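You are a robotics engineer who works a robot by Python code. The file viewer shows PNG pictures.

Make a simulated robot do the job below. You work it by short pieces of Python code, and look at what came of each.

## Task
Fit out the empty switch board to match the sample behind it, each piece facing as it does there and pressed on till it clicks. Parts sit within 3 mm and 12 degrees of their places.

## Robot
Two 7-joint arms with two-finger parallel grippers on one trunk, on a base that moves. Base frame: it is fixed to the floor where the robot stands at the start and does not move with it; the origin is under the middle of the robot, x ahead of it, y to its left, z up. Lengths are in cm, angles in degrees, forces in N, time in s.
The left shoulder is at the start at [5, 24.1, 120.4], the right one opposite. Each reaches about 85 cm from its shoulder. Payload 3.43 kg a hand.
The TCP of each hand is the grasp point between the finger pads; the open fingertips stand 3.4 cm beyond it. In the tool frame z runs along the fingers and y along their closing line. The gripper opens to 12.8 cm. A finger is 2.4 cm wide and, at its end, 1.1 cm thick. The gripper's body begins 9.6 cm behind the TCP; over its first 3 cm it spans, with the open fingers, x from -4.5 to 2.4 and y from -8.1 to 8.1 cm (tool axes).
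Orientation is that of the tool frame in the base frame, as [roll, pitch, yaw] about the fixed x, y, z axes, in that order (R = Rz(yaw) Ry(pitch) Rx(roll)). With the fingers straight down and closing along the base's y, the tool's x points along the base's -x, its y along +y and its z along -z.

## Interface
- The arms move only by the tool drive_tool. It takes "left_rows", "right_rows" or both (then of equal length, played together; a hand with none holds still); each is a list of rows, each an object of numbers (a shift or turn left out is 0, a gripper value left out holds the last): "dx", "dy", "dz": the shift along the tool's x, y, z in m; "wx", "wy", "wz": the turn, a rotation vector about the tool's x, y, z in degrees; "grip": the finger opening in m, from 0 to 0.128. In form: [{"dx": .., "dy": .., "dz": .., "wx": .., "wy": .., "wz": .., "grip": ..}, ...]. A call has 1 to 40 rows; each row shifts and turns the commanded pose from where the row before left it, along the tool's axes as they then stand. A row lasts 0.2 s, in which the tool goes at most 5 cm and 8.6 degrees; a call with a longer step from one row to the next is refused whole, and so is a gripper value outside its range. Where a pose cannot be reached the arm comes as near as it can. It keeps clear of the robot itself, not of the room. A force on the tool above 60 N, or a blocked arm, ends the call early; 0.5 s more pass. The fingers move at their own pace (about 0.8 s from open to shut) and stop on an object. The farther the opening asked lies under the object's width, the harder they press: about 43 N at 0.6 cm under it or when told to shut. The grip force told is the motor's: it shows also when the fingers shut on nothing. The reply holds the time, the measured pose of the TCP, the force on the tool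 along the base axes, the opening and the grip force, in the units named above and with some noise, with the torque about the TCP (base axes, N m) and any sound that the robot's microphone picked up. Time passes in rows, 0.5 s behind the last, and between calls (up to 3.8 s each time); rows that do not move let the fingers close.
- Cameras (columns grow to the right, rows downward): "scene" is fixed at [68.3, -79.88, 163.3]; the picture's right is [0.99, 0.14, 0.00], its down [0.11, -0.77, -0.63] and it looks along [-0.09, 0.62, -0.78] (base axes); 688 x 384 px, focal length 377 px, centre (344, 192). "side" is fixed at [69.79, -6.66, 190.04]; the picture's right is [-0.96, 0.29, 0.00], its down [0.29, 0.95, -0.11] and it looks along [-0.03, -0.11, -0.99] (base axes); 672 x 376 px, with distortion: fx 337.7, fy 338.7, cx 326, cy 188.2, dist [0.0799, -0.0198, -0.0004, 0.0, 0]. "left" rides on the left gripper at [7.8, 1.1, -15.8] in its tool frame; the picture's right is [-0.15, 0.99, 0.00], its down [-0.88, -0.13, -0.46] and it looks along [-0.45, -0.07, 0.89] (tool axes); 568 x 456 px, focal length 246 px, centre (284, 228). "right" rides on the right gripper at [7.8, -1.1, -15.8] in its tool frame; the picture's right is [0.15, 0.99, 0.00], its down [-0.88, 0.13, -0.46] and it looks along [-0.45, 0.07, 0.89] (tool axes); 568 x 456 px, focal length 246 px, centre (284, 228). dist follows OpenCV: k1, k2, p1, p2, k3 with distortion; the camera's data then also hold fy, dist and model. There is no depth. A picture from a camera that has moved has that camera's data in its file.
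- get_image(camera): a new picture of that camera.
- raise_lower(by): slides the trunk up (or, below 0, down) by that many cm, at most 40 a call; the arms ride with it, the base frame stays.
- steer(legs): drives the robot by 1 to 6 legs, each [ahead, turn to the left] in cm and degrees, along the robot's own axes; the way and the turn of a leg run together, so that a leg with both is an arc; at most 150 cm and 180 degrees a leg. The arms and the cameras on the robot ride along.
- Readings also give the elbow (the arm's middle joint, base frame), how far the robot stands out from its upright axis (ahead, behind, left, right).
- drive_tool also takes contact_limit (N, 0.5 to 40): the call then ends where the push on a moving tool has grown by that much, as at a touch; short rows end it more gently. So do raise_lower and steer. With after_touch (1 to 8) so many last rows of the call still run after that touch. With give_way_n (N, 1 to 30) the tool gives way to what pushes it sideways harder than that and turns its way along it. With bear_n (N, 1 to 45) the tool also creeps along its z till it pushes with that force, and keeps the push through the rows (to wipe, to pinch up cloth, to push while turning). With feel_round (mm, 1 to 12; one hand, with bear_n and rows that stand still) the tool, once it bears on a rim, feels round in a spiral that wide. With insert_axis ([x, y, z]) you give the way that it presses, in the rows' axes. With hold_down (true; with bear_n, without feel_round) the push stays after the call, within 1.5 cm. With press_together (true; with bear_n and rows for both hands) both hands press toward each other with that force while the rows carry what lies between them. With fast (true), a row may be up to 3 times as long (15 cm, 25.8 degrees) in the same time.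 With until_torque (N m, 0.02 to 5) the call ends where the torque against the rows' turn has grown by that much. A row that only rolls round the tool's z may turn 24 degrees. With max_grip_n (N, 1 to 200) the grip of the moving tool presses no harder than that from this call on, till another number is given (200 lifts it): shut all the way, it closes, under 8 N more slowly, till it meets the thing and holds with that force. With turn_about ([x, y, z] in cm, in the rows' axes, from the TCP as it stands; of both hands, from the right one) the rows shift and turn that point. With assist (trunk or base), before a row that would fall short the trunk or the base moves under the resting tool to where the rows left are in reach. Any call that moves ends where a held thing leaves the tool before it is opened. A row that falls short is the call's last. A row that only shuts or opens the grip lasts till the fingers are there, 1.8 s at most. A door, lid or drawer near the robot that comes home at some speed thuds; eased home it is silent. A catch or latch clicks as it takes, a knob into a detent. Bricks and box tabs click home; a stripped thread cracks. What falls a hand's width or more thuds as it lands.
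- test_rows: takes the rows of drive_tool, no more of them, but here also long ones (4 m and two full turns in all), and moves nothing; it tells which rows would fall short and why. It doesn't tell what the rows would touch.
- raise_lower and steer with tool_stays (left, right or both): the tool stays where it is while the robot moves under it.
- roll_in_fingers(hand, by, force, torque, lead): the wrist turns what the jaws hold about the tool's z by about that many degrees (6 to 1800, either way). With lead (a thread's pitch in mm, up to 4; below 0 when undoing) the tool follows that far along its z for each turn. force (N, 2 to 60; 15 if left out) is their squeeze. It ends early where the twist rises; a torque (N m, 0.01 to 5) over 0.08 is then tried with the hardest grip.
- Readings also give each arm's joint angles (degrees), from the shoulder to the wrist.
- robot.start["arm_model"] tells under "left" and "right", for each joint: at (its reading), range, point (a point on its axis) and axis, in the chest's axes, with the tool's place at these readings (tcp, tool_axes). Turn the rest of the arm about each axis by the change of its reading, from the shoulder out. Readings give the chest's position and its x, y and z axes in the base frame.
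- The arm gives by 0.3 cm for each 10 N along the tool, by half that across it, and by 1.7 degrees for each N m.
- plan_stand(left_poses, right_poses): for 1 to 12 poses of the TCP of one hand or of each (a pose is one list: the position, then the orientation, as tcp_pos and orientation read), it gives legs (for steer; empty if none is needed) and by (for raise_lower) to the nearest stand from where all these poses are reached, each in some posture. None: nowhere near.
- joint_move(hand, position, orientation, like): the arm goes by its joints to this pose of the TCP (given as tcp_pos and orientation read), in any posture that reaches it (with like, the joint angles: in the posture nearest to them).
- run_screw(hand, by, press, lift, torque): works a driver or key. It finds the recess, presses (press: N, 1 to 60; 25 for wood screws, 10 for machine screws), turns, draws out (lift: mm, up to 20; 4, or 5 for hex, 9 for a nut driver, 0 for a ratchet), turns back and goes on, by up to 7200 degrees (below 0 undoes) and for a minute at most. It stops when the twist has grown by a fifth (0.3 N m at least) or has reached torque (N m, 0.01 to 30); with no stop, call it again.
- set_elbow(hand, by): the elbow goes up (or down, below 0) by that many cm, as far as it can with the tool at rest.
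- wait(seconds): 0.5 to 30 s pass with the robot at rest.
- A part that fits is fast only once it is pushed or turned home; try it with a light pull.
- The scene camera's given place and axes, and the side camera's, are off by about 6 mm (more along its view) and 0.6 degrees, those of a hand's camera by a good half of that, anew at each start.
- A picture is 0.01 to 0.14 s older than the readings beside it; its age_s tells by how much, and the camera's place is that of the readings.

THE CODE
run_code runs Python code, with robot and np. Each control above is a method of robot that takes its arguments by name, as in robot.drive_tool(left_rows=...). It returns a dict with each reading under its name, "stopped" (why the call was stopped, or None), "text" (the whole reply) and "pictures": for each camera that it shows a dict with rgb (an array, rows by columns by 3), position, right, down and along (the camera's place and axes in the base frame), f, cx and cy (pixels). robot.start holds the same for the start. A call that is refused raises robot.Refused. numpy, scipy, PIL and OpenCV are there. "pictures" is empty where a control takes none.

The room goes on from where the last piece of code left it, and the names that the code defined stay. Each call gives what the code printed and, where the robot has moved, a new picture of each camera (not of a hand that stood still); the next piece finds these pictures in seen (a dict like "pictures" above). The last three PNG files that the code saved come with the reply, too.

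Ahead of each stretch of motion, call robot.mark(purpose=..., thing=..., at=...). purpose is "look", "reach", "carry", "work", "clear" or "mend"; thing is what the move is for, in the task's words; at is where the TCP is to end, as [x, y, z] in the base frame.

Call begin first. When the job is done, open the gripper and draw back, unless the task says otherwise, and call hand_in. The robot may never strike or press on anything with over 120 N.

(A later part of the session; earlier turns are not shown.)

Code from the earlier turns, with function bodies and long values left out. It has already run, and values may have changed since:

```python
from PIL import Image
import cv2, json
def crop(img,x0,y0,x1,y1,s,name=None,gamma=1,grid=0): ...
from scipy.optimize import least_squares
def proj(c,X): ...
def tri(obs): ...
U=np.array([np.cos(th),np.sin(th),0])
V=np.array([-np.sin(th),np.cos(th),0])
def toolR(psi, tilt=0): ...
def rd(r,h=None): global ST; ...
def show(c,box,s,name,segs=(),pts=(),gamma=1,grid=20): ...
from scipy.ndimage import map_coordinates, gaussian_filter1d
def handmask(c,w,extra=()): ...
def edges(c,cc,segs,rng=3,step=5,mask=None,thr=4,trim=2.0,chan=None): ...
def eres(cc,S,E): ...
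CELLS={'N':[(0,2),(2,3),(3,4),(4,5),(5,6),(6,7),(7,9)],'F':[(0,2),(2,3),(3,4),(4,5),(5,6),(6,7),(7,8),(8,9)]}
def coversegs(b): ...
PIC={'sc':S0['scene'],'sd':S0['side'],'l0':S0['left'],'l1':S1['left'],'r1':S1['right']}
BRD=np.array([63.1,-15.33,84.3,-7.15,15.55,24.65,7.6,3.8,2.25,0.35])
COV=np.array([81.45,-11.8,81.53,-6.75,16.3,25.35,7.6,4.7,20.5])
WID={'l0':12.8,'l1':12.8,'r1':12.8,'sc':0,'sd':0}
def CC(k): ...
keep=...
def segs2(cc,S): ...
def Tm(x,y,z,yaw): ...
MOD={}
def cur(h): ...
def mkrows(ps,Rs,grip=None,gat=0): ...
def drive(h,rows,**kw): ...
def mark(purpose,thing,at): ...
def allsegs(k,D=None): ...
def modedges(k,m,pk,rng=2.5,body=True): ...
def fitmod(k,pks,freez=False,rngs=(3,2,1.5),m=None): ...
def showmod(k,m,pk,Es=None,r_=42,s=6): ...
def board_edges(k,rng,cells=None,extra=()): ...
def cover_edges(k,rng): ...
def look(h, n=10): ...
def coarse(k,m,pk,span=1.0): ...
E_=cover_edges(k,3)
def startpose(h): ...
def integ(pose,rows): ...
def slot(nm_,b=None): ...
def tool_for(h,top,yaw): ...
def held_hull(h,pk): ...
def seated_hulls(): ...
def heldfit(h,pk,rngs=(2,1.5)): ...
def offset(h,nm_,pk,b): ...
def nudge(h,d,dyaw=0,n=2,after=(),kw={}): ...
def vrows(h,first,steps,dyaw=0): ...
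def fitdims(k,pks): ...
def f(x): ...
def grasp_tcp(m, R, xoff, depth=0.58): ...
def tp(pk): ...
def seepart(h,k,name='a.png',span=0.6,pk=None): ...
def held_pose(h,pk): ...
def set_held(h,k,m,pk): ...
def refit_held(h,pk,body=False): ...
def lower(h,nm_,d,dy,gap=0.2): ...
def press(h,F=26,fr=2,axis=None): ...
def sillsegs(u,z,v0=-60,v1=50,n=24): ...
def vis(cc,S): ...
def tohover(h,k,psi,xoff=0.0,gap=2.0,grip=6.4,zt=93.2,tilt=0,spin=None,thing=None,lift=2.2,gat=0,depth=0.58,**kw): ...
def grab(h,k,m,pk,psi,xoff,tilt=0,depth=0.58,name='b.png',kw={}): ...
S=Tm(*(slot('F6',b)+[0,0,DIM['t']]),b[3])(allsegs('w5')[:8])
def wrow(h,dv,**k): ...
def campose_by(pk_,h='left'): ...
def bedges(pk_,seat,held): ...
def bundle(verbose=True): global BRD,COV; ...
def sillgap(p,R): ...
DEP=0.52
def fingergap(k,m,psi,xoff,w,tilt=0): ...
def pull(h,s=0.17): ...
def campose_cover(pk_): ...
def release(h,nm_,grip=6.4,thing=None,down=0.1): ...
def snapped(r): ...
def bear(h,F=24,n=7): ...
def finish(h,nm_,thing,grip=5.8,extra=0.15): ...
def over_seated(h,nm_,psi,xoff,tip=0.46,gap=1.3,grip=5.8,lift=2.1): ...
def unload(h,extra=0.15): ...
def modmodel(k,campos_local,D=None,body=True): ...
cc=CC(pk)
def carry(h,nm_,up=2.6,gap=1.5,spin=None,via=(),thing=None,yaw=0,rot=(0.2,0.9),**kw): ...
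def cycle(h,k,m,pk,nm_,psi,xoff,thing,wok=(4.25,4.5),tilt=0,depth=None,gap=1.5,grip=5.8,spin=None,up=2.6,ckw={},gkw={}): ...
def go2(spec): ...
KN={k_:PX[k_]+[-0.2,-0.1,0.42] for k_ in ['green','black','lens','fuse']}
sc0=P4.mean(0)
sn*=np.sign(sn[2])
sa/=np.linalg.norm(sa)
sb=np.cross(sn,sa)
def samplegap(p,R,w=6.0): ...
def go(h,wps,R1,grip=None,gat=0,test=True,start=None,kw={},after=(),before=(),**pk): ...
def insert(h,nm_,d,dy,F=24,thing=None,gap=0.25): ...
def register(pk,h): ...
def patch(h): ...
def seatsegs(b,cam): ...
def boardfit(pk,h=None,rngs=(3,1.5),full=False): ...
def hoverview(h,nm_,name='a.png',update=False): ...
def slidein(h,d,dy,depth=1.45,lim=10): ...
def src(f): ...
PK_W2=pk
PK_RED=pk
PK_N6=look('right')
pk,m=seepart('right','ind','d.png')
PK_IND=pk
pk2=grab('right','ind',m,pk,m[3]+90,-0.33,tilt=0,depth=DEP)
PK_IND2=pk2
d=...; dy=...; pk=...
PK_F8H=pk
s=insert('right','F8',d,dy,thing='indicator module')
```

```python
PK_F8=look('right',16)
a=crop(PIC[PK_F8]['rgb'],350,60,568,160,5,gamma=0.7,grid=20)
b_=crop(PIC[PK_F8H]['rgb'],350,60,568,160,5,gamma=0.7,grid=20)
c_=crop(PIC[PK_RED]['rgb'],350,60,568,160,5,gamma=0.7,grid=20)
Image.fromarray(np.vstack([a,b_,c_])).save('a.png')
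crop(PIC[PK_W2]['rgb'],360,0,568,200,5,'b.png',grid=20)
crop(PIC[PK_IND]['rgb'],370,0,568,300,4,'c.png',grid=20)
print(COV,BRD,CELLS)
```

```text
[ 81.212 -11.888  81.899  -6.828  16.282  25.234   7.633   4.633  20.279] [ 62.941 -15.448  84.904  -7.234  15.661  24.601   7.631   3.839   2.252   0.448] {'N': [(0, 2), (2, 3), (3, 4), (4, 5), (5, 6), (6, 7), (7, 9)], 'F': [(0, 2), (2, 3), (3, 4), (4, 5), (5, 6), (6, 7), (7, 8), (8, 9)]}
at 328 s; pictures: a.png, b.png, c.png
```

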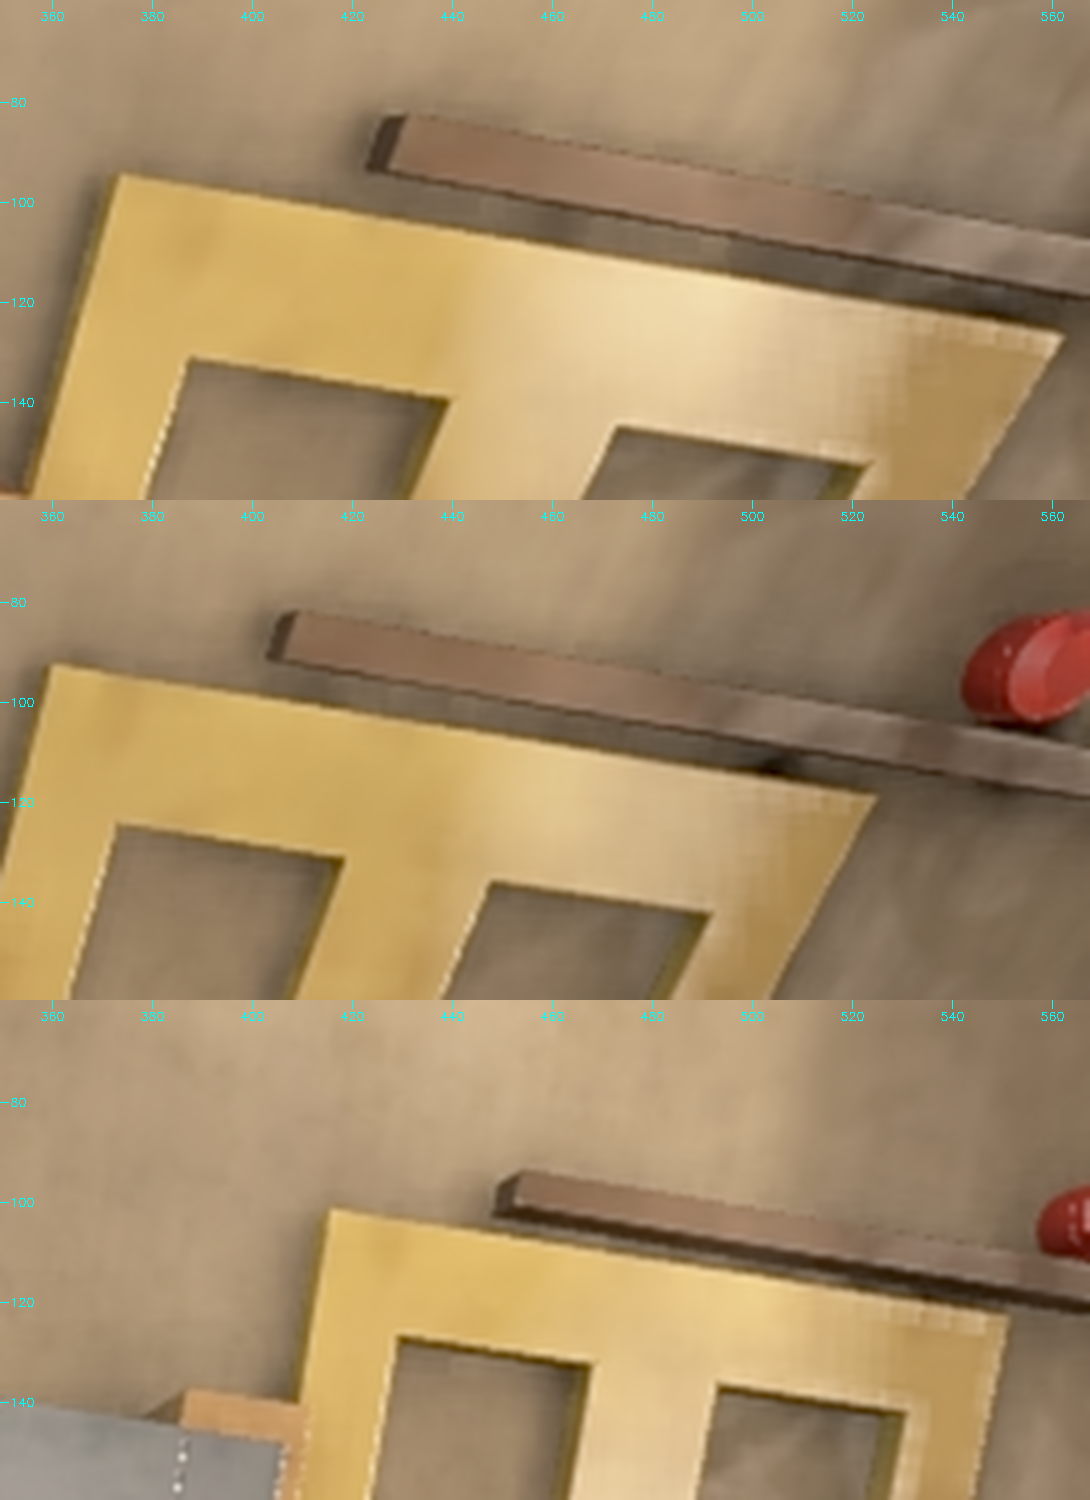

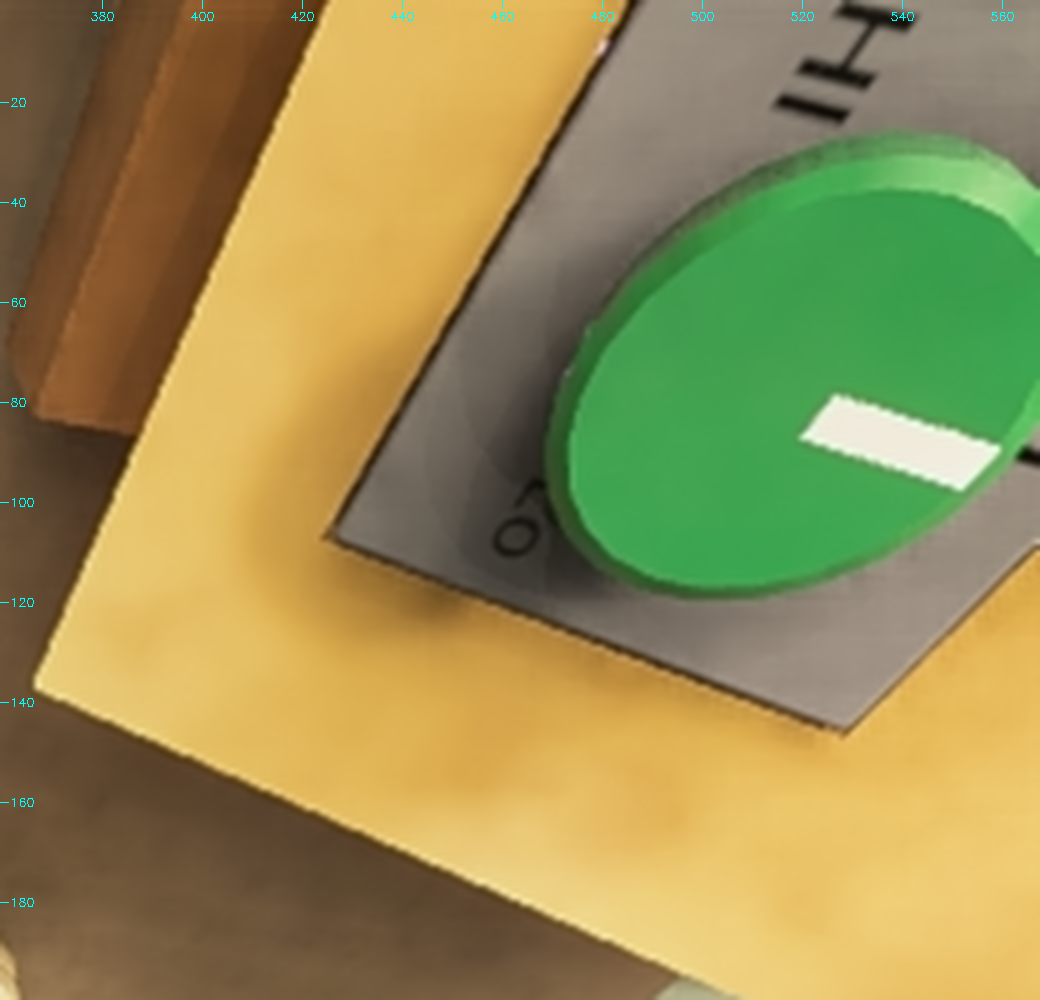

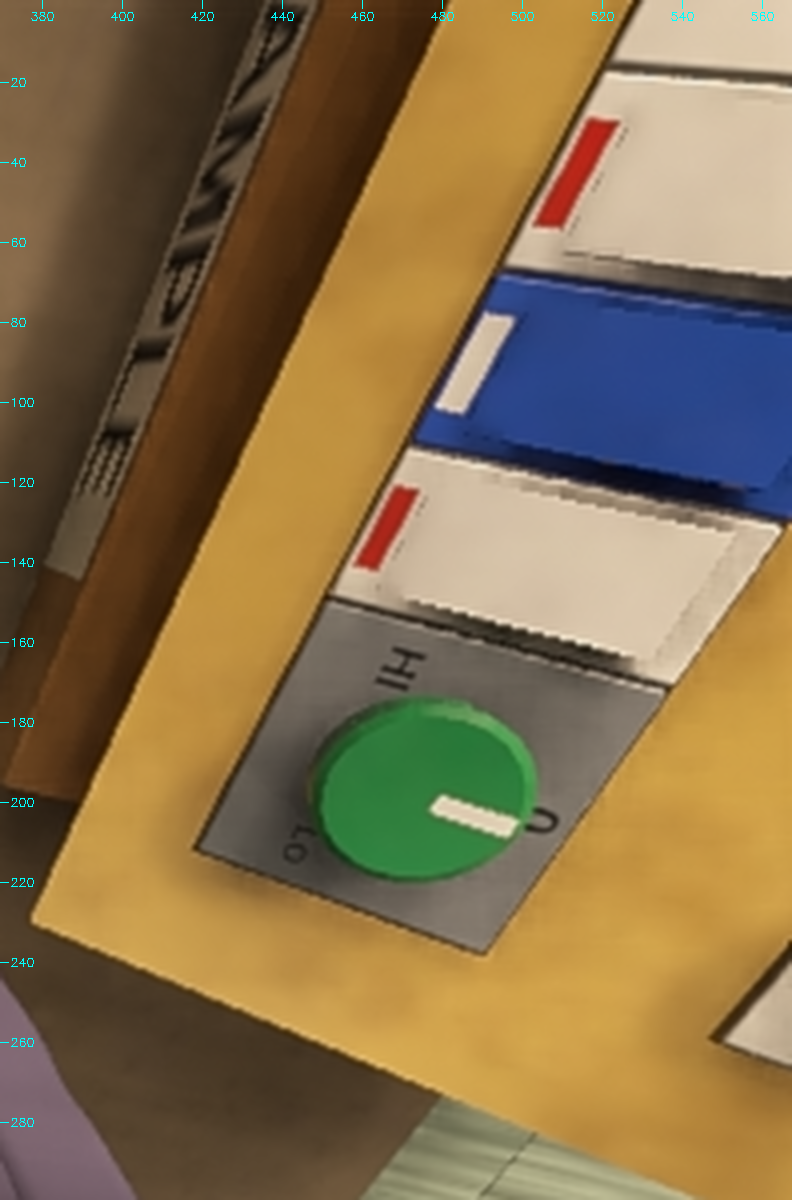

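```python
print(sc0,sa,sb,sn)
for k_ in (PK_W2,PK_IND,PK_IND2):
    c=CC(k_); print(k_, (c['position']-sc0)@np.array([sa,sb,sn]).T)
# triangulate corners of the sample from two close-ups
def sub(c,p): return np.array(p,float)
c1,c2=CC(PK_W2),CC(PK_IND)
pairs={'cover corner':((366.0,136.3),(377.0,229.8)),'flange -u-v':((425.8,106.6),(418.8,211.5)),'flange +u-v':((528.4,145.6),(490.5,237.8)),'ptr in a':((519.4,86.9),(477.0,202.3)),'ptr out a':((551.8,97.3),(496.2,208.6))}
for n_,(a,b_) in pairs.items():
    X,e=tri([(c1,a),(c2,b_)]); print(n_,((X-sc0)@np.array([sa,sb,sn]).T).round(2),np.round(e,1).tolist())
crop(PIC[PK_W2]['rgb'],410,80,470,130,16,'a.png',grid=10)
crop(PIC[PK_IND2]['rgb'],370,0,568,340,3.5,'b.png',grid=20)
```

```text
[ 72.005 -50.782  91.542] [ 0.996 -0.085  0.004] [ 0.076  0.868 -0.491] [0.04  0.489 0.871]
r106 [-5.641  5.895 14.16 ]
r123 [-5.401  7.545 19.737]
r124 [-5.638  8.959 17.56 ]
cover corner [-12.77   8.12  -0.19] [[0.2, 1.0], [-0.2, -0.7]]
flange -u-v [-10.2    6.04  -0.02] [[0.1, 0.9], [-0.2, -0.6]]
flange +u-v [-10.39   1.25  -0.75] [[0.5, 0.2], [-0.3, -0.1]]
ptr in a [-8.12  3.55  1.37] [[0.2, 1.1], [-0.3, -0.6]]
ptr out a [-8.3   2.24  0.31] [[0.4, 0.3], [-0.3, -0.2]]
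at 328 s; pictures: a.png, b.png
```

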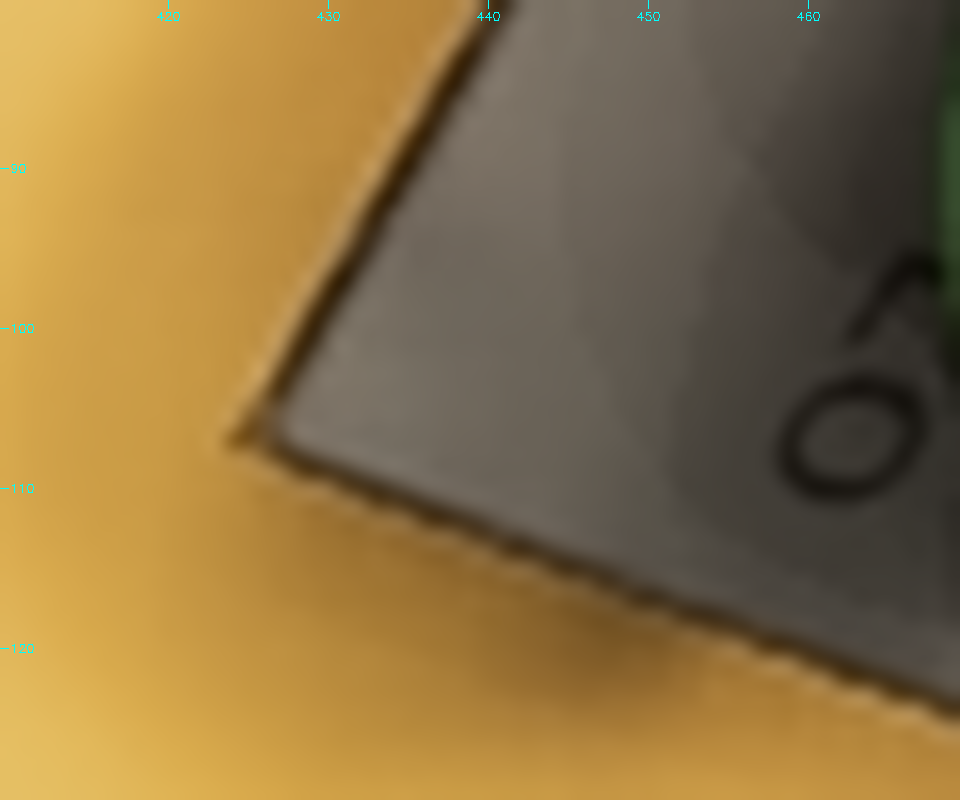

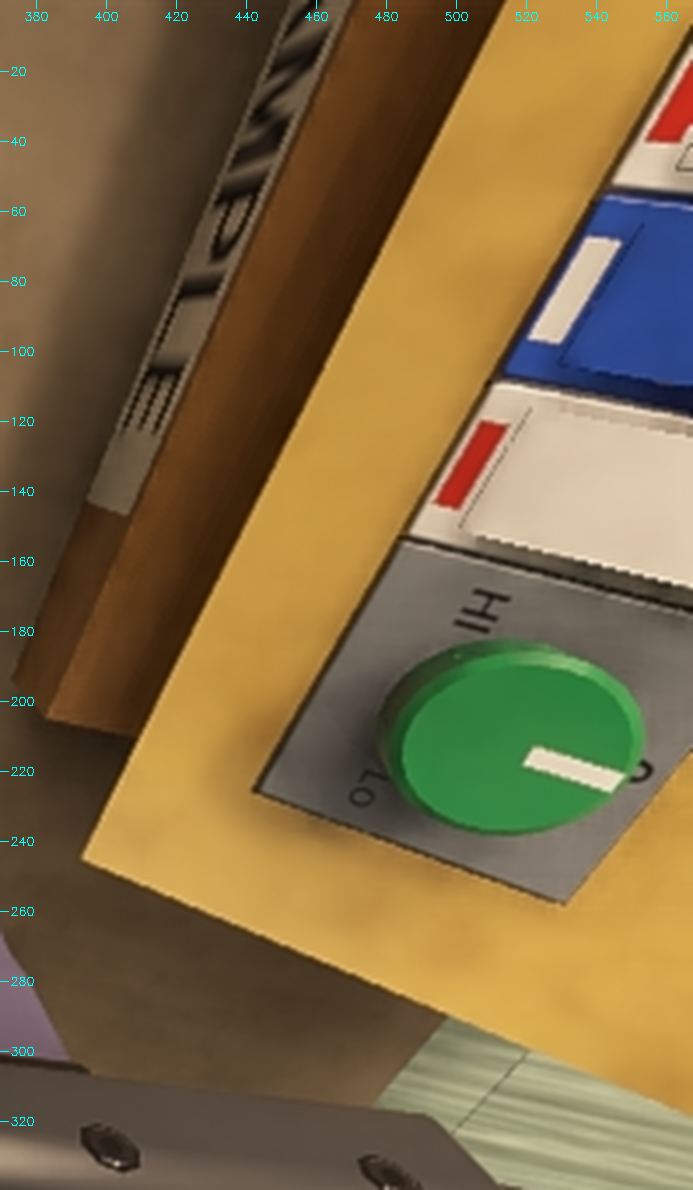

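```python
h='right'
YG=2.252
def cover_grasp(cv,depth=0.3):
    R=toolR(cv[3]+90); return Tm(*cv[:4])([0,YG,-depth])+[0,0,3.4],R
tg,R=cover_grasp(COV); p0,_=startpose(h); d=tg-p0; d[2]=0
mark('reach','cover plate',tg)
r=go(h,[p0+[0,0,2.0],np.r_[(p0+0.25*d)[:2],91.4],np.r_[(p0+0.75*d)[:2],90.6],np.r_[(p0+0.98*d)[:2],88.0],tg+[0,0,1.5]],R,grip=4.8,gat=3,v=2.6,after=[{}])
pk=look(h,14); PK_CV=pk
def cover_edges_all(pk,cv,rng,extra=[],step=10):
    cc=CC(pk); S,pol=coversegs(cv); m=handmask(PIC[pk],WID[pk],extra)
    keep=[i for i in range(12) if (np.cross(S[i,1]-S[i,0],[0,0,1])@(cc['position']-S[i,0]))*(1 if i<4 else -1)<0.0]
    E_=edges(PIC[pk],cc,(S,pol),rng=rng,mask=m,step=step,chan=[0.6,0.4,-0.7]); return E_,keep
register(pk,h); cc=CC(pk); E_,keep=cover_edges_all(pk,COV,2); S=coversegs(COV)[0]; e=eres(cc,S,E_)
for i in range(12):
    k_=E_[:,0]==i
    if k_.any(): print(i,i in keep,k_.sum(),e[k_].mean().round(2),e[k_].std().round(2))
show(PIC[pk],(130,0,450,300),3.5,'a.png',segs2(cc,S),E_[:,2:4],grid=0)
print(tp(pk)[0]-tg)
```

```text
TEST: right hand would fall short: row 9, 10 (row 9: the arm would meet the robot's body; short by 1.3 cm and 0.0 degrees; no clear posture reaches the last pose from here; it does with the base 10.0 cm ahead and 0.0 to the left; it does with the tool turned by [9.0, -12.0, 0.0] degrees about the base axes; with assist the robot looks for a place from which the rows are in reach)
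Traceback (most recent call last):
  File "code102", line 7, in <module>
    r=go(h,[p0+[0,0,2.0],np.r_[(p0+0.25*d)[:2],91.4],np.r_[(p0+0.75*d)[:2],90.6],np.r_[(p0+0.98*d)[:2],88.0],tg+[0,0,1.5]],R,grip=4.8,gat=3,v=2.6,after=[{}])
  File "code76", line 13, in go
    return _go(h,wps,R1,grip,gat,test,(p0,R0),kw,after,before,**pk)
  File "code28", line 18, in go
    if 'every row is in reach' not in t: print('TEST:',t); raise RuntimeError('falls short')
                                                           ^^^^^^^^^^^^^^^^^^^^^^^^^^^^^^^^^
RuntimeError: falls short
at 328 s; pictures: scene, side
```

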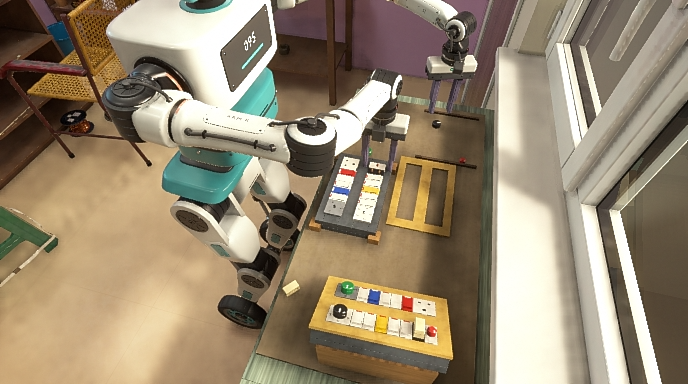

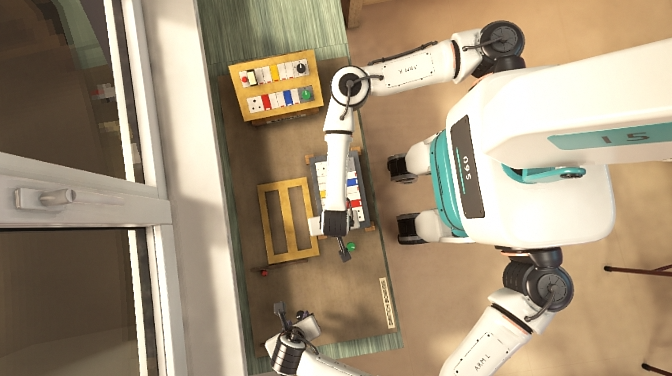

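```python
pkL=look('left',16); register(pkL,'left'); print(pkL,KN)
c=CC(pkL)
for n_,X in KN.items(): print(n_,proj(c,np.array(X[:3])))
Image.fromarray(np.clip(PIC[pkL]['rgb'],0,255).astype(np.uint8)).resize((1136,912),Image.LANCZOS).save('a.png')
u0=proj(c,np.array(KN['black'][:3])).round().astype(int); u1=proj(c,np.array(KN['lens'][:3])).round().astype(int)
A_=crop(PIC[pkL]['rgb'],u0[0]-30,u0[1]-30,u0[0]+30,u0[1]+30,12,gamma=0.6,grid=10)
try:
    B_=crop(PIC[pkL]['rgb'],u1[0]-30,max(u1[1]-30,0),u1[0]+30,max(u1[1]-30,0)+60,12,gamma=0.7,grid=10); Image.fromarray(np.hstack([A_,B_])).save('b.png')
except Exception as e: print(e); Image.fromarray(A_).save('b.png')
c=CC(PK_W2); u2=proj(c,np.array(KN['fuse'][:3])).round().astype(int)
crop(PIC[PK_W2]['rgb'],u2[0]-30,u2[1]-30,u2[0]+30,u2[1]+30,14,'c.png',grid=10)
```

```text
register [ 0.042  0.026  0.052  0.022 -0.034 -0.03 ] n 0
l131 {'green': array([64.413,  1.808, 82.76 ]), 'black': array([85.29 , 17.054, 82.86 ]), 'lens': array([92.543,  1.789, 82.668]), 'fuse': array([ 51.284, -44.441,  83.093])}
green [574.241   9.255]
black [286.866 188.314]
lens [200.448 -17.19 ]
fuse [-2907.856  5032.131]
at 328 s; pictures: a.png, b.png, c.png
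```

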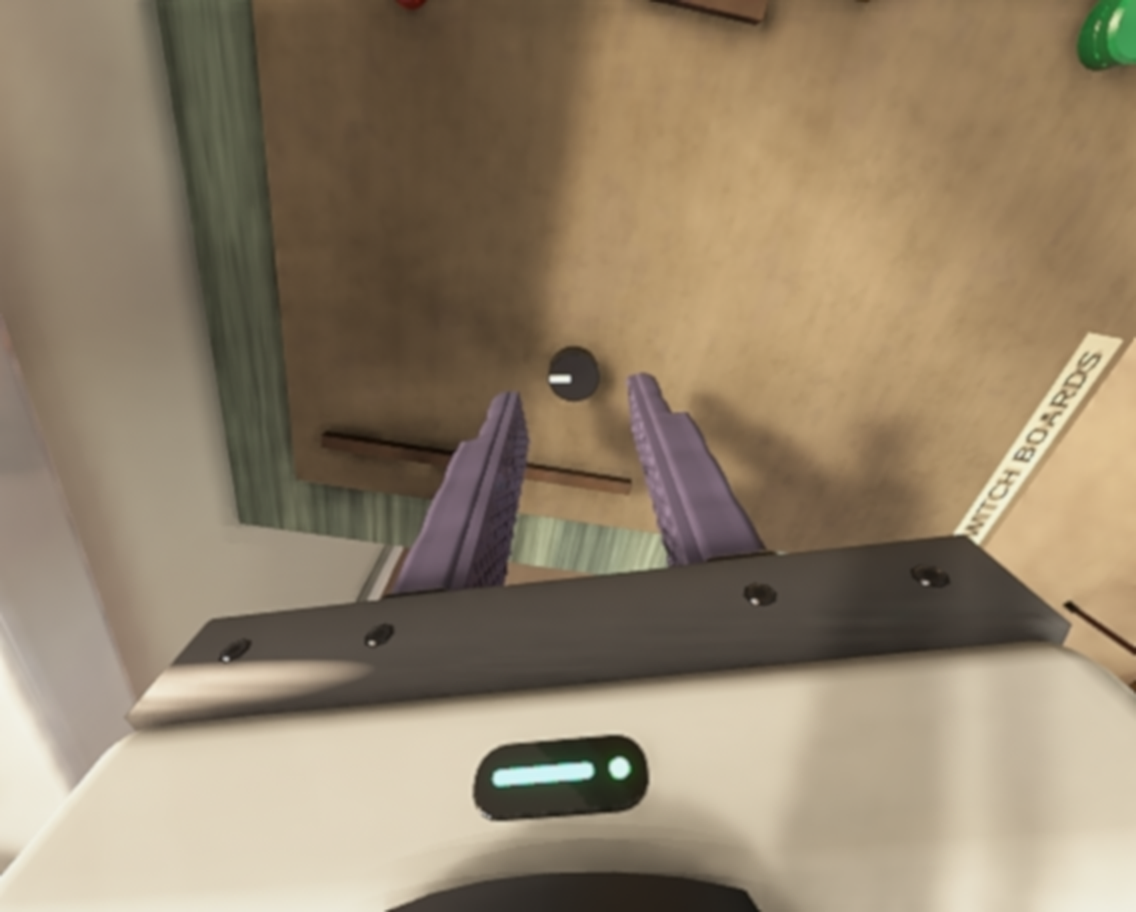

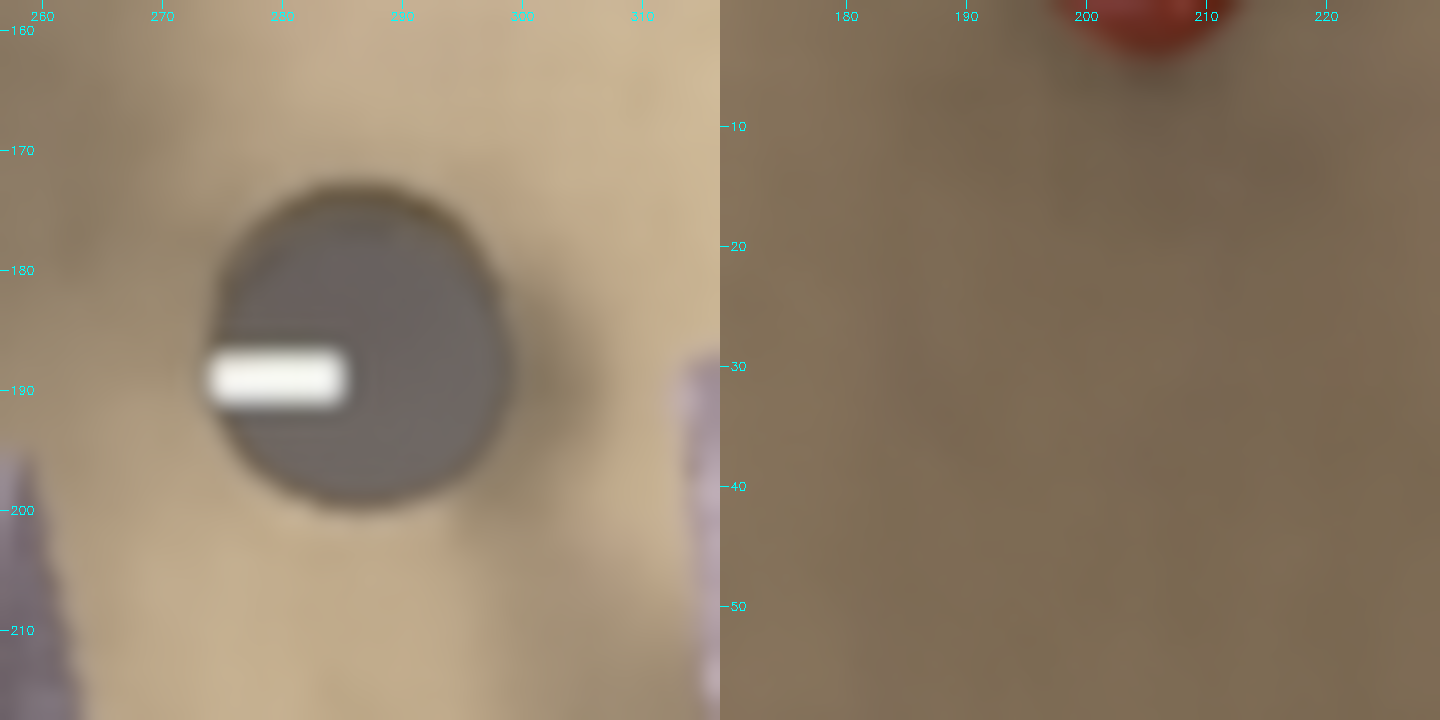

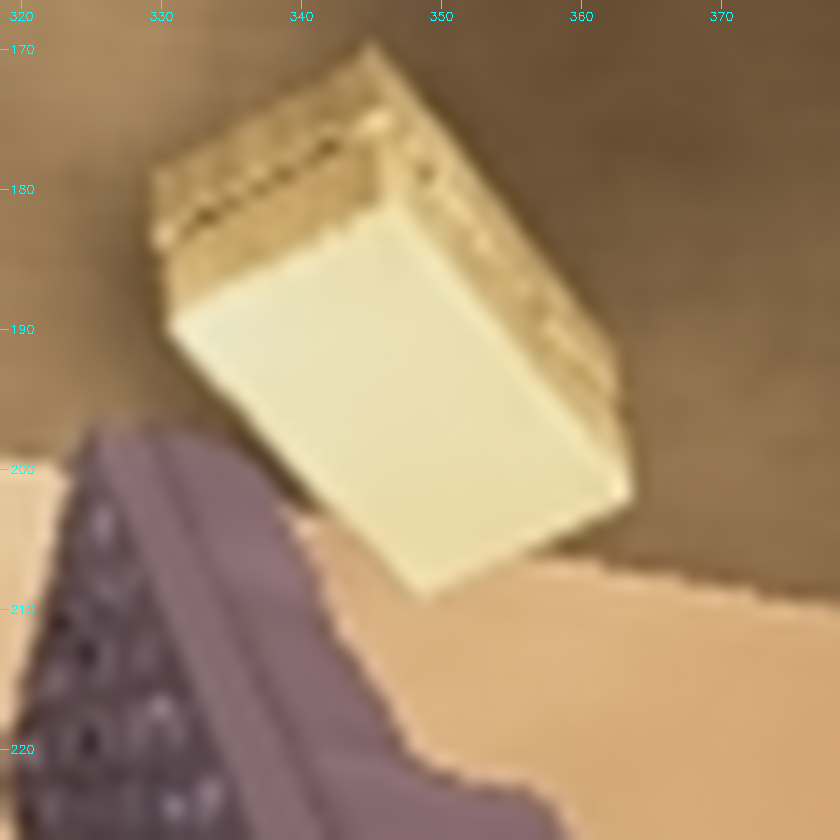

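```python
def views(X,keys=None,r=24,mind=0):
    out=[]
    for k_ in (keys or PIC):
        c=PIC[k_]
        if not isinstance(c,dict) or c.get('cam') not in ('left','right'): continue
        cc=CC(k_); dd=(np.array(X)-cc['position'])@cc['along']
        if dd<3: continue
        u_=proj(cc,np.array(X))
        if 12<u_[0]<556 and 10<u_[1]<270:
            m=handmask(c,WID.get(k_,5))
            if not m[int(u_[1]),int(u_[0])]: out.append((dd,k_,u_,cc['position']-X))
    return sorted(out,key=lambda a:a[0])
def tile(X,lst,r=24,s=7,gamma=0.8):
    T=[]
    for dd,k_,u_,rel in lst:
        img=np.pad(PIC[k_]['rgb'],((r,r),(r,r),(0,0))); x,y=u_.round().astype(int)
        a=crop(img,x,y,x+2*r,y+2*r,s,gamma=gamma); cv2.putText(a,f"{k_} u{rel@U:.0f} v{rel@V:.0f} z{rel[2]:.0f}",(4,14),0,0.5,(0,255,255),1); T.append(a)
    return T
def sheet(T,n,name):
    while len(T)%n: T.append(np.zeros_like(T[0]))
    Image.fromarray(np.vstack([np.hstack(T[i:i+n]) for i in range(0,len(T),n)])).save(name)
def diverse(lst,n):
    out=[]
    for a in lst:
        if all(np.linalg.norm(a[3]-b_[3])>5 for b_ in out): out.append(a)
    return out[:n]
VG=diverse(views(KN['green']),12); sheet(tile(KN['green'],VG),4,'a.png')
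VL=diverse(views(KN['lens']),12); sheet(tile(KN['lens'],VL,r=16,s=10),4,'b.png')
XS=slot('F1')+[0,0,1.4]; VS=diverse(views(XS,[k_ for k_ in PIC if k_[0] in 'lr' and k_[1:].isdigit() and int(k_[1:])>=106]),8); 
XS2=slot('N1')+[0,0,1.4]; VS2=diverse(views(XS2,[k_ for k_ in PIC if k_[0] in 'lr' and k_[1:].isdigit() and int(k_[1:])>=90]),8)
sheet(tile(XS,VS,r=16,s=10)+tile(XS2,VS2,r=16,s=10),4,'c.png')
```

```text
at 328 s; pictures: a.png, b.png, c.png
```

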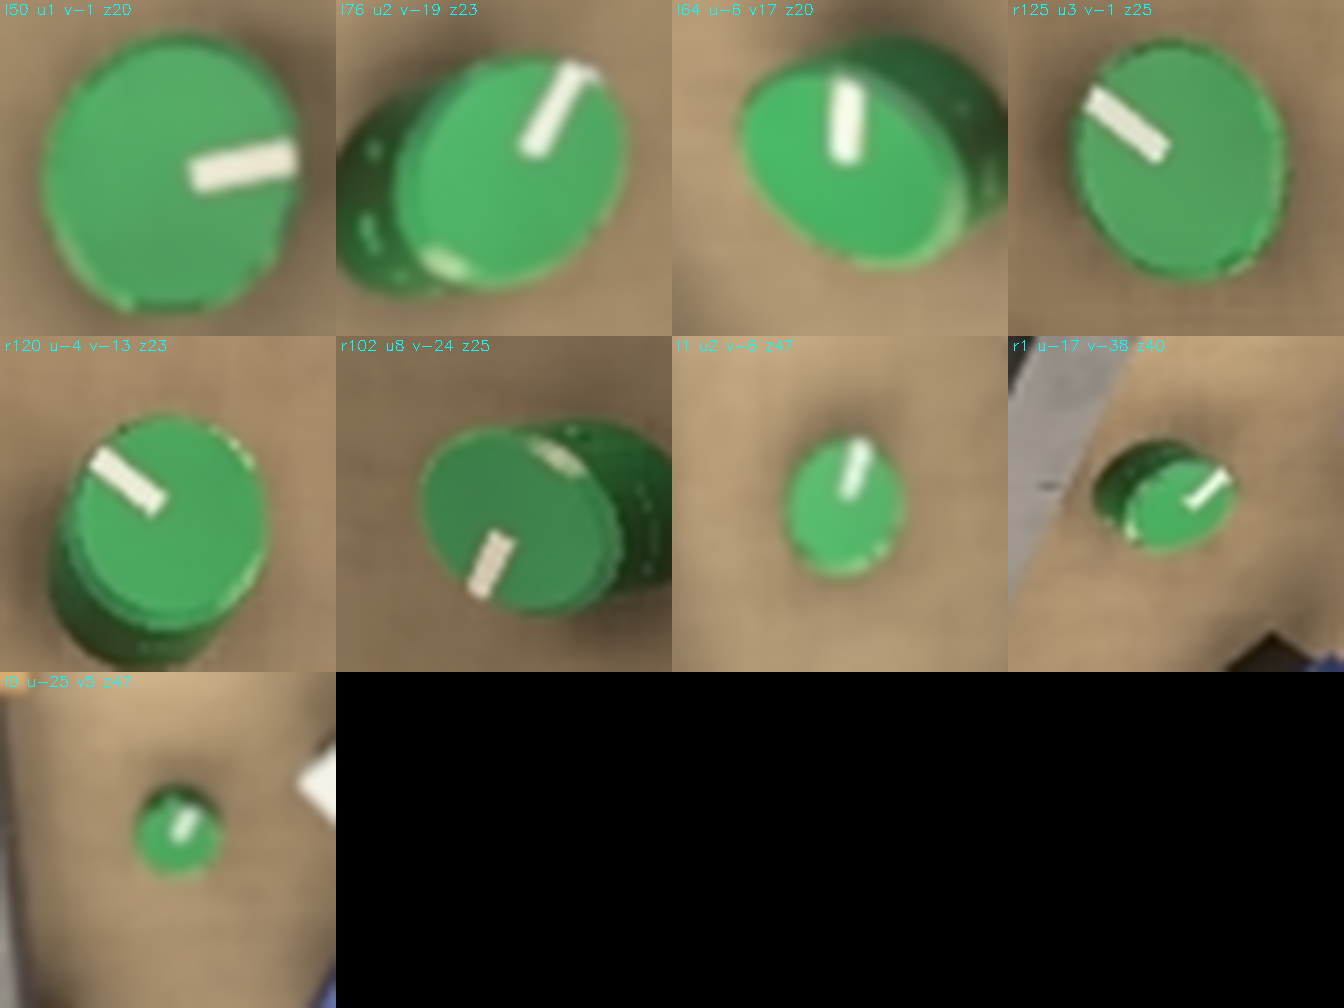

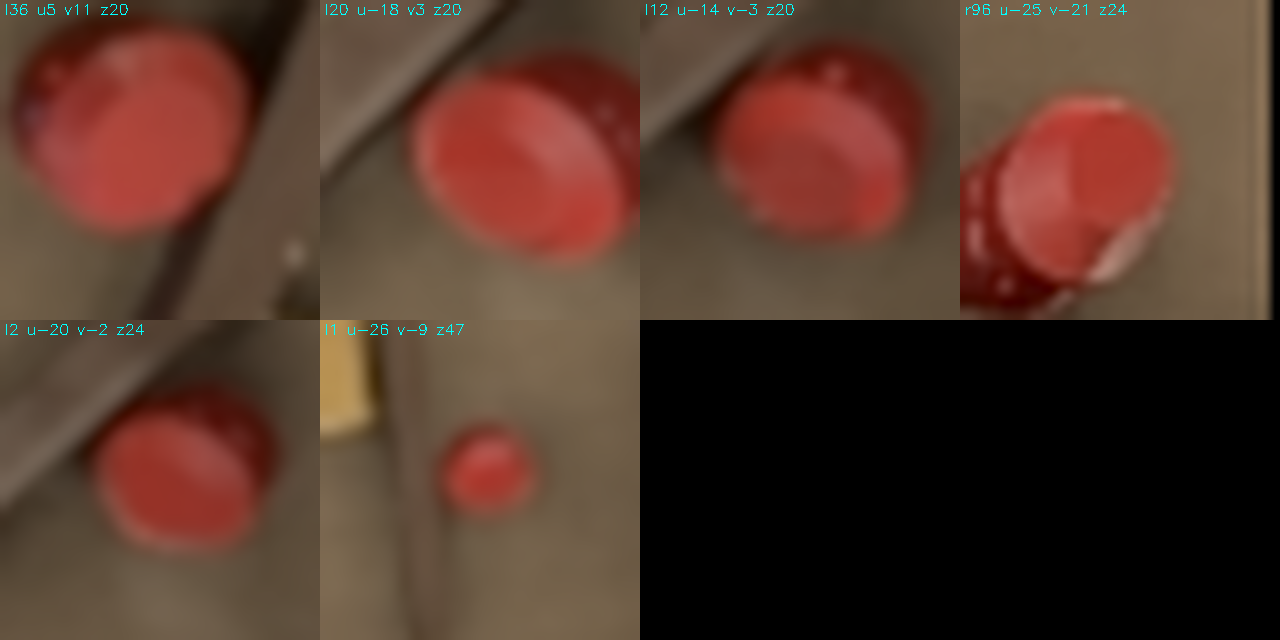

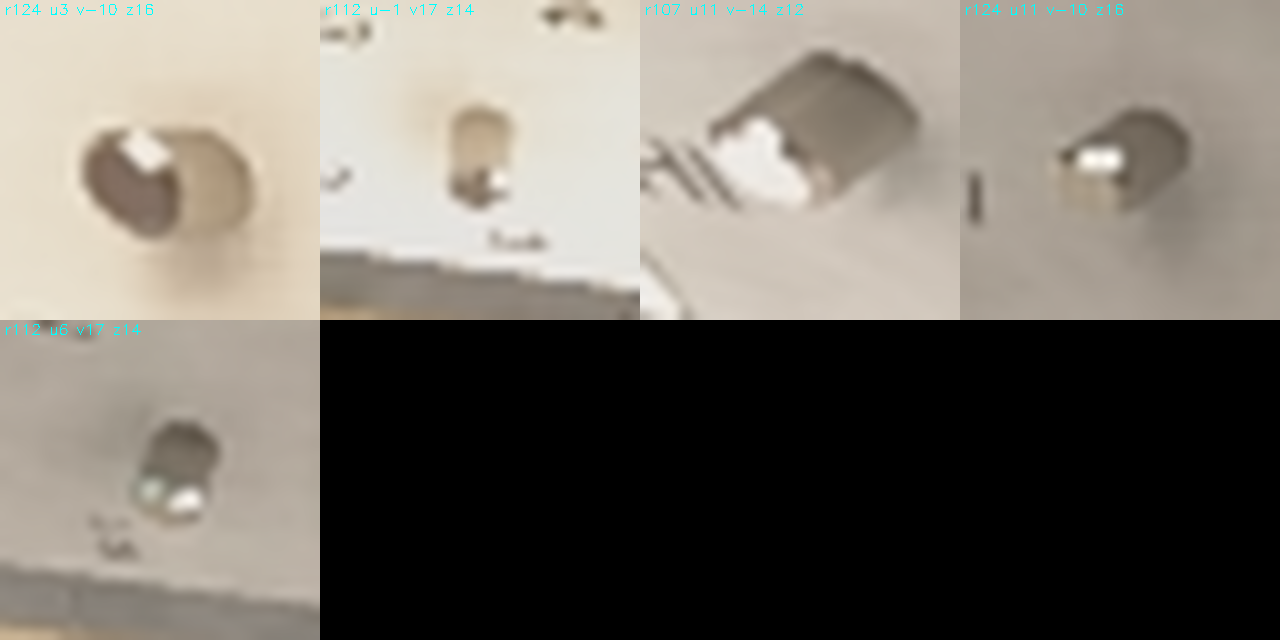

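```python
from scipy.spatial import ConvexHull
def revpts(c0,prof,Rm=np.eye(3),n=72):
    a=np.arange(n)/n*2*np.pi
    return np.vstack([np.c_[r_*np.cos(a),r_*np.sin(a),np.full(n,z_)] for r_,z_ in prof])@Rm.T+c0
def revsil(cc,c0,prof,Rm=np.eye(3)):
    Q=proj(cc,revpts(c0,prof,Rm)); return Q[ConvexHull(Q).vertices]
def support(cc,c0,prof,Rm,N): return (proj(cc,revpts(c0,prof,Rm))@N.T).max(0)
def revedges(pk,c0,prof,Rm=np.eye(3),rng=2.0,chan=None,mask=None,n=36,thr=4):
    cc=CC(pk); img=PIC[pk]['rgb']; Q=proj(cc,revpts(c0,prof,Rm)); out=[]; o=np.arange(-rng-2,rng+2.01,0.25)
    for a in np.arange(n)/n*2*np.pi:
        nr=np.array([np.cos(a),np.sin(a)]); d=np.array([-nr[1],nr[0]]); m=Q[np.argmax(Q@nr)]
        if not(rng+3<m[0]<565-rng and rng+3<m[1]<450-rng): continue
        g=m+o[:,None,None]*nr+np.linspace(-0.8,0.8,3)[None,:,None]*d
        if mask is not None and mask[g[...,1].round().astype(int),g[...,0].round().astype(int)][6:-6].any(): continue
        pr=np.stack([map_coordinates(img[...,ch],[g[...,1],g[...,0]],order=1,mode='nearest').mean(1) for ch in range(3)],1)
        gr=gaussian_filter1d(pr,2.0,axis=0,order=1)*4
        v=np.linalg.norm(gr,axis=1)/1.7 if chan is None else gr@np.array(chan)
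        j=8+np.argmax(v[8:-8])
        if v[j]<thr or v[j]<v[j-1] or v[j]<v[j+1]: continue
        den=v[j-1]-2*v[j]+v[j+1]; off=o[j]+0.25*0.5*(v[j-1]-v[j+1])/den if den<0 else o[j]
        out.append((*(m+off*nr),*nr))
    return np.array(out).reshape(-1,4)
def revres(pk,c0,prof,Rm,E_): return support(CC(pk),c0,prof,Rm,E_[:,2:])-(E_[:,:2]*E_[:,2:]).sum(1) if len(E_) else np.zeros(0)
def kprof(r_,h_): return [(r_,0),(r_,h_-0.12),(r_-0.1,h_)]
def revshow(pk,c0,prof,Rm,E_,r=28,s=7,gamma=0.8):
    cc=CC(pk); S=revsil(cc,c0,prof,Rm); u_=S.mean(0); segs=list(zip(S,np.roll(S,1,0)))
    a=show(PIC[pk],(u_[0]-r,u_[1]-r,u_[0]+r,u_[1]+r),s,None,segs,E_[:,:2],gamma=gamma,grid=0)
    o=np.zeros((2*r*s+s,2*r*s+s,3),np.uint8); o[:a.shape[0],:a.shape[1]]=a; return o
MATZ=81.38
keys=[a[1] for a in VG[:6]]; x=np.r_[KN['green'][:2],MATZ,1.28,1.4]; off=np.zeros((len(keys),2))
GCH=[0.9,-0.7,0.1]
for rng in (4,2,1.5):
    Es=[revedges(k_,np.r_[x[:2]+o_,x[2]],kprof(*x[3:]),rng=rng,chan=GCH) for k_,o_ in zip(keys,off)]
    f=lambda y:np.concatenate([revres(k_,np.r_[y[:2]+y[5+2*i:7+2*i],y[2]],kprof(*y[3:5]),np.eye(3),E_)/0.4 for i,(k_,E_) in enumerate(zip(keys,Es))]+[y[5:]/0.1])
    s=least_squares(f,np.r_[x,off.ravel()],loss='soft_l1'); x=s.x[:5]; off=s.x[5:].reshape(-1,2)
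print(x,off.round(2),np.sqrt(np.mean(s.fun**2)))
sheet([revshow(k_,np.r_[x[:2]+o_,x[2]],kprof(*x[3:]),np.eye(3),E_) for k_,o_,E_ in zip(keys,off,Es)],3,'a.png')
GK=x.copy()
def pointer(pk,top,Rm=np.eye(3),r_=1.2):
    """angle of the white stripe in the part's top plane (deg, about Rm), from a rectified patch"""
    cc=CC(pk); g=np.linspace(-r_,r_,97); X,Y=np.meshgrid(g,g); P_=np.stack([X,Y,0*X],-1)@Rm.T+top; q=proj(cc,P_)
    I_=np.stack([map_coordinates(PIC[pk]['rgb'][...,ch],[q[...,1],q[...,0]],order=1) for ch in range(3)],-1).min(-1)
    ins=np.hypot(X,Y)<r_*0.97; bg=np.median(I_[ins]); w=np.clip((I_-bg)/(I_[ins].max()-bg)-0.35,0,1)*ins
    cx,cy=(w*X).sum()/w.sum(),(w*Y).sum()/w.sum(); C_=np.cov(np.c_[X.ravel(),Y.ravel()].T,aweights=w.ravel()); ev=np.linalg.eigh(C_)[1][:,1]; ev*=np.sign(ev@[cx,cy])
    return np.degrees(np.arctan2(cy,cx)),np.degrees(np.arctan2(ev[1],ev[0])),np.hypot(cx,cy)
for k_,o_ in zip(keys,off): print(k_,np.round(pointer(k_,np.r_[x[:2]+o_,x[2]+x[4]]),2))
```

```text
[64.369  1.861 81.333  1.327  1.37 ] [[ 0.03  0.03]
 [ 0.04  0.14]
 [ 0.02 -0.01]
 [-0.02  0.04]
 [ 0.01 -0.12]
 [-0.18 -0.08]] 0.6527563927975053
l50 [145.89 145.65   0.67]
l76 [141.21 145.01   0.69]
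l64 [150.75 144.82   0.64]
r125 [145.52 145.35   0.67]
r120 [141.13 145.95   0.68]
r102 [139.82 144.75   0.7 ]
at 328 s; pictures: a.png
```

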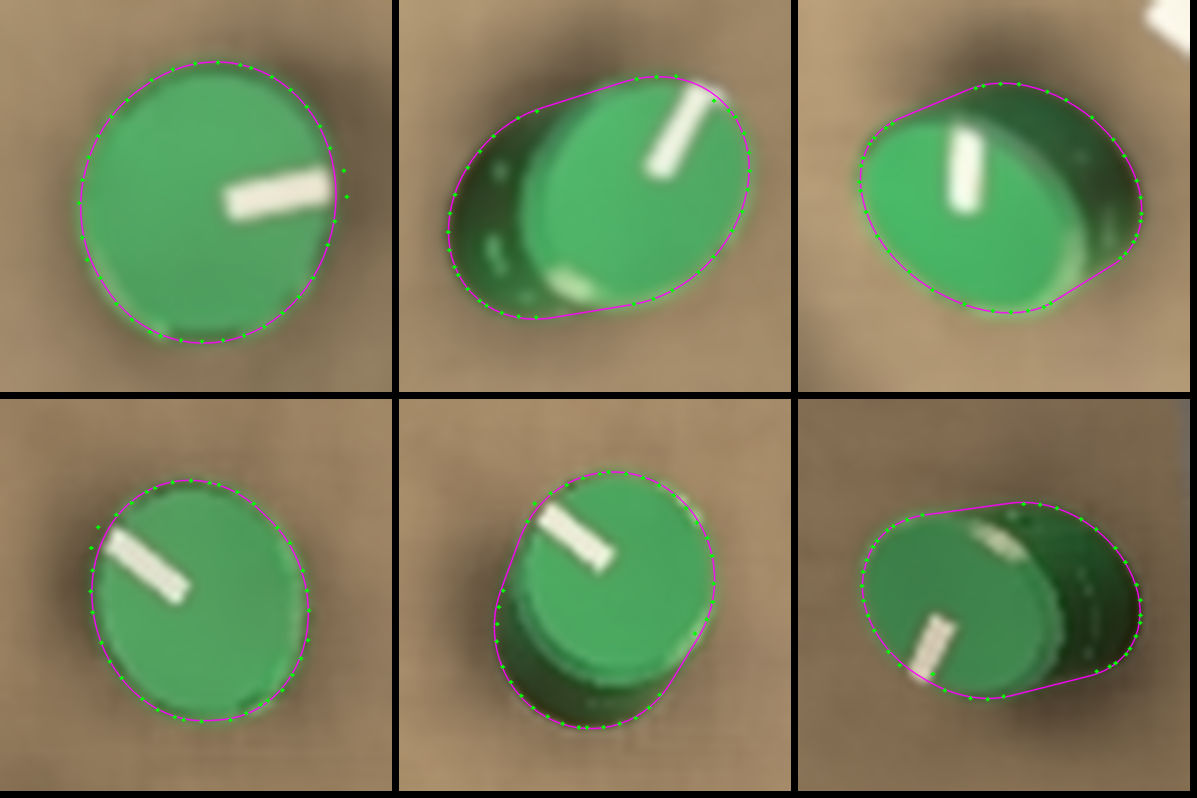

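```python
KP=[(1.31,0),(1.31,1.28),(1.19,1.44)]; KH=1.48
def fitrev(pk,c0,prof,chan,Rm=np.eye(3),free=((1,0,0),(0,1,0)),rngs=(4,2,1.5),mask=None,thr=4):
    c0=np.array(c0,float); B_=np.array(free,float)
    for rng in rngs:
        E_=revedges(pk,c0,prof,Rm,rng,chan,mask,thr=thr)
        s=least_squares(lambda y:np.r_[(revres(pk,c0+y[:-1]@B_,prof,Rm,E_)+y[-1])/0.3,y[-1]/0.4,y[:-1]/1.0],np.zeros(len(B_)+1),loss='soft_l1'); c0=c0+s.x[:-1]@B_
    print('rev fit',c0,'bias',round(s.x[-1],2),'n',len(E_),'rms',round(float(np.sqrt(np.mean(s.fun**2))),2)); return c0,E_
BCH=[0.6,0.3,-0.5]
cB,E_=fitrev(pkL,np.r_[KN['black'][:2],MATZ],KP,BCH); print(pointer(pkL,cB+[0,0,KH]))
T=[revshow(pkL,cB,KP,np.eye(3),E_)]
# lens
def lprof(r_,h1,r2,h2): return [(r_,0),(r_,h1),(r2,h2)]
keys=[a[1] for a in VL[:5]]+[PK_F8H]; x=np.r_[KN['lens'][:2],MATZ,0.9,0.9,0.6,1.28]; off=np.zeros((len(keys),2)); LCH=[-0.6,0.9,0.1]
for rng in (4,2,1.5):
    Es=[revedges(k_,np.r_[x[:2]+o_,x[2]],lprof(*x[3:]),rng=rng,chan=LCH,thr=2) for k_,o_ in zip(keys,off)]
    f=lambda y:np.concatenate([revres(k_,np.r_[y[:2]+y[7+2*i:9+2*i],y[2]],lprof(*y[3:7]),np.eye(3),E_)/0.4 for i,(k_,E_) in enumerate(zip(keys,Es))]+[y[7:]/0.1,[(y[2]-MATZ)/0.03]])
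    s=least_squares(f,np.r_[x,off.ravel()],loss='soft_l1'); x=s.x[:7]; off=s.x[7:].reshape(-1,2)
print('lens',x,off.round(2),np.sqrt(np.mean(s.fun**2))); LK=x.copy(); print('uv',x[:2]@U[:2],x[:2]@V[:2])
T+=[revshow(k_,np.r_[x[:2]+o_,x[2]],lprof(*x[3:]),np.eye(3),E_) for k_,o_,E_ in zip(keys,off,Es)]
sheet(T,4,'a.png')
VF=diverse(views(KN['fuse']),8); sheet(tile(KN['fuse'],VF,r=30,s=7),3,'b.png')
```

```text
rev fit [85.318 17.145 81.38 ] bias 0.03 n 36 rms 1.23
(np.float64(2.3934372308267244), np.float64(4.045678194771622), np.float64(0.6833324494008172))
lens [92.698  1.864 81.38   0.82   0.874  0.511  1.219] [[-0.01 -0.05]
 [ 0.02  0.04]
 [ 0.05  0.05]
 [-0.13 -0.07]
 [-0.    0.02]
 [ 0.02 -0.  ]] 1.363501260118021
uv 91.70964928435629 13.627438910131259
at 328 s; pictures: a.png, b.png
```

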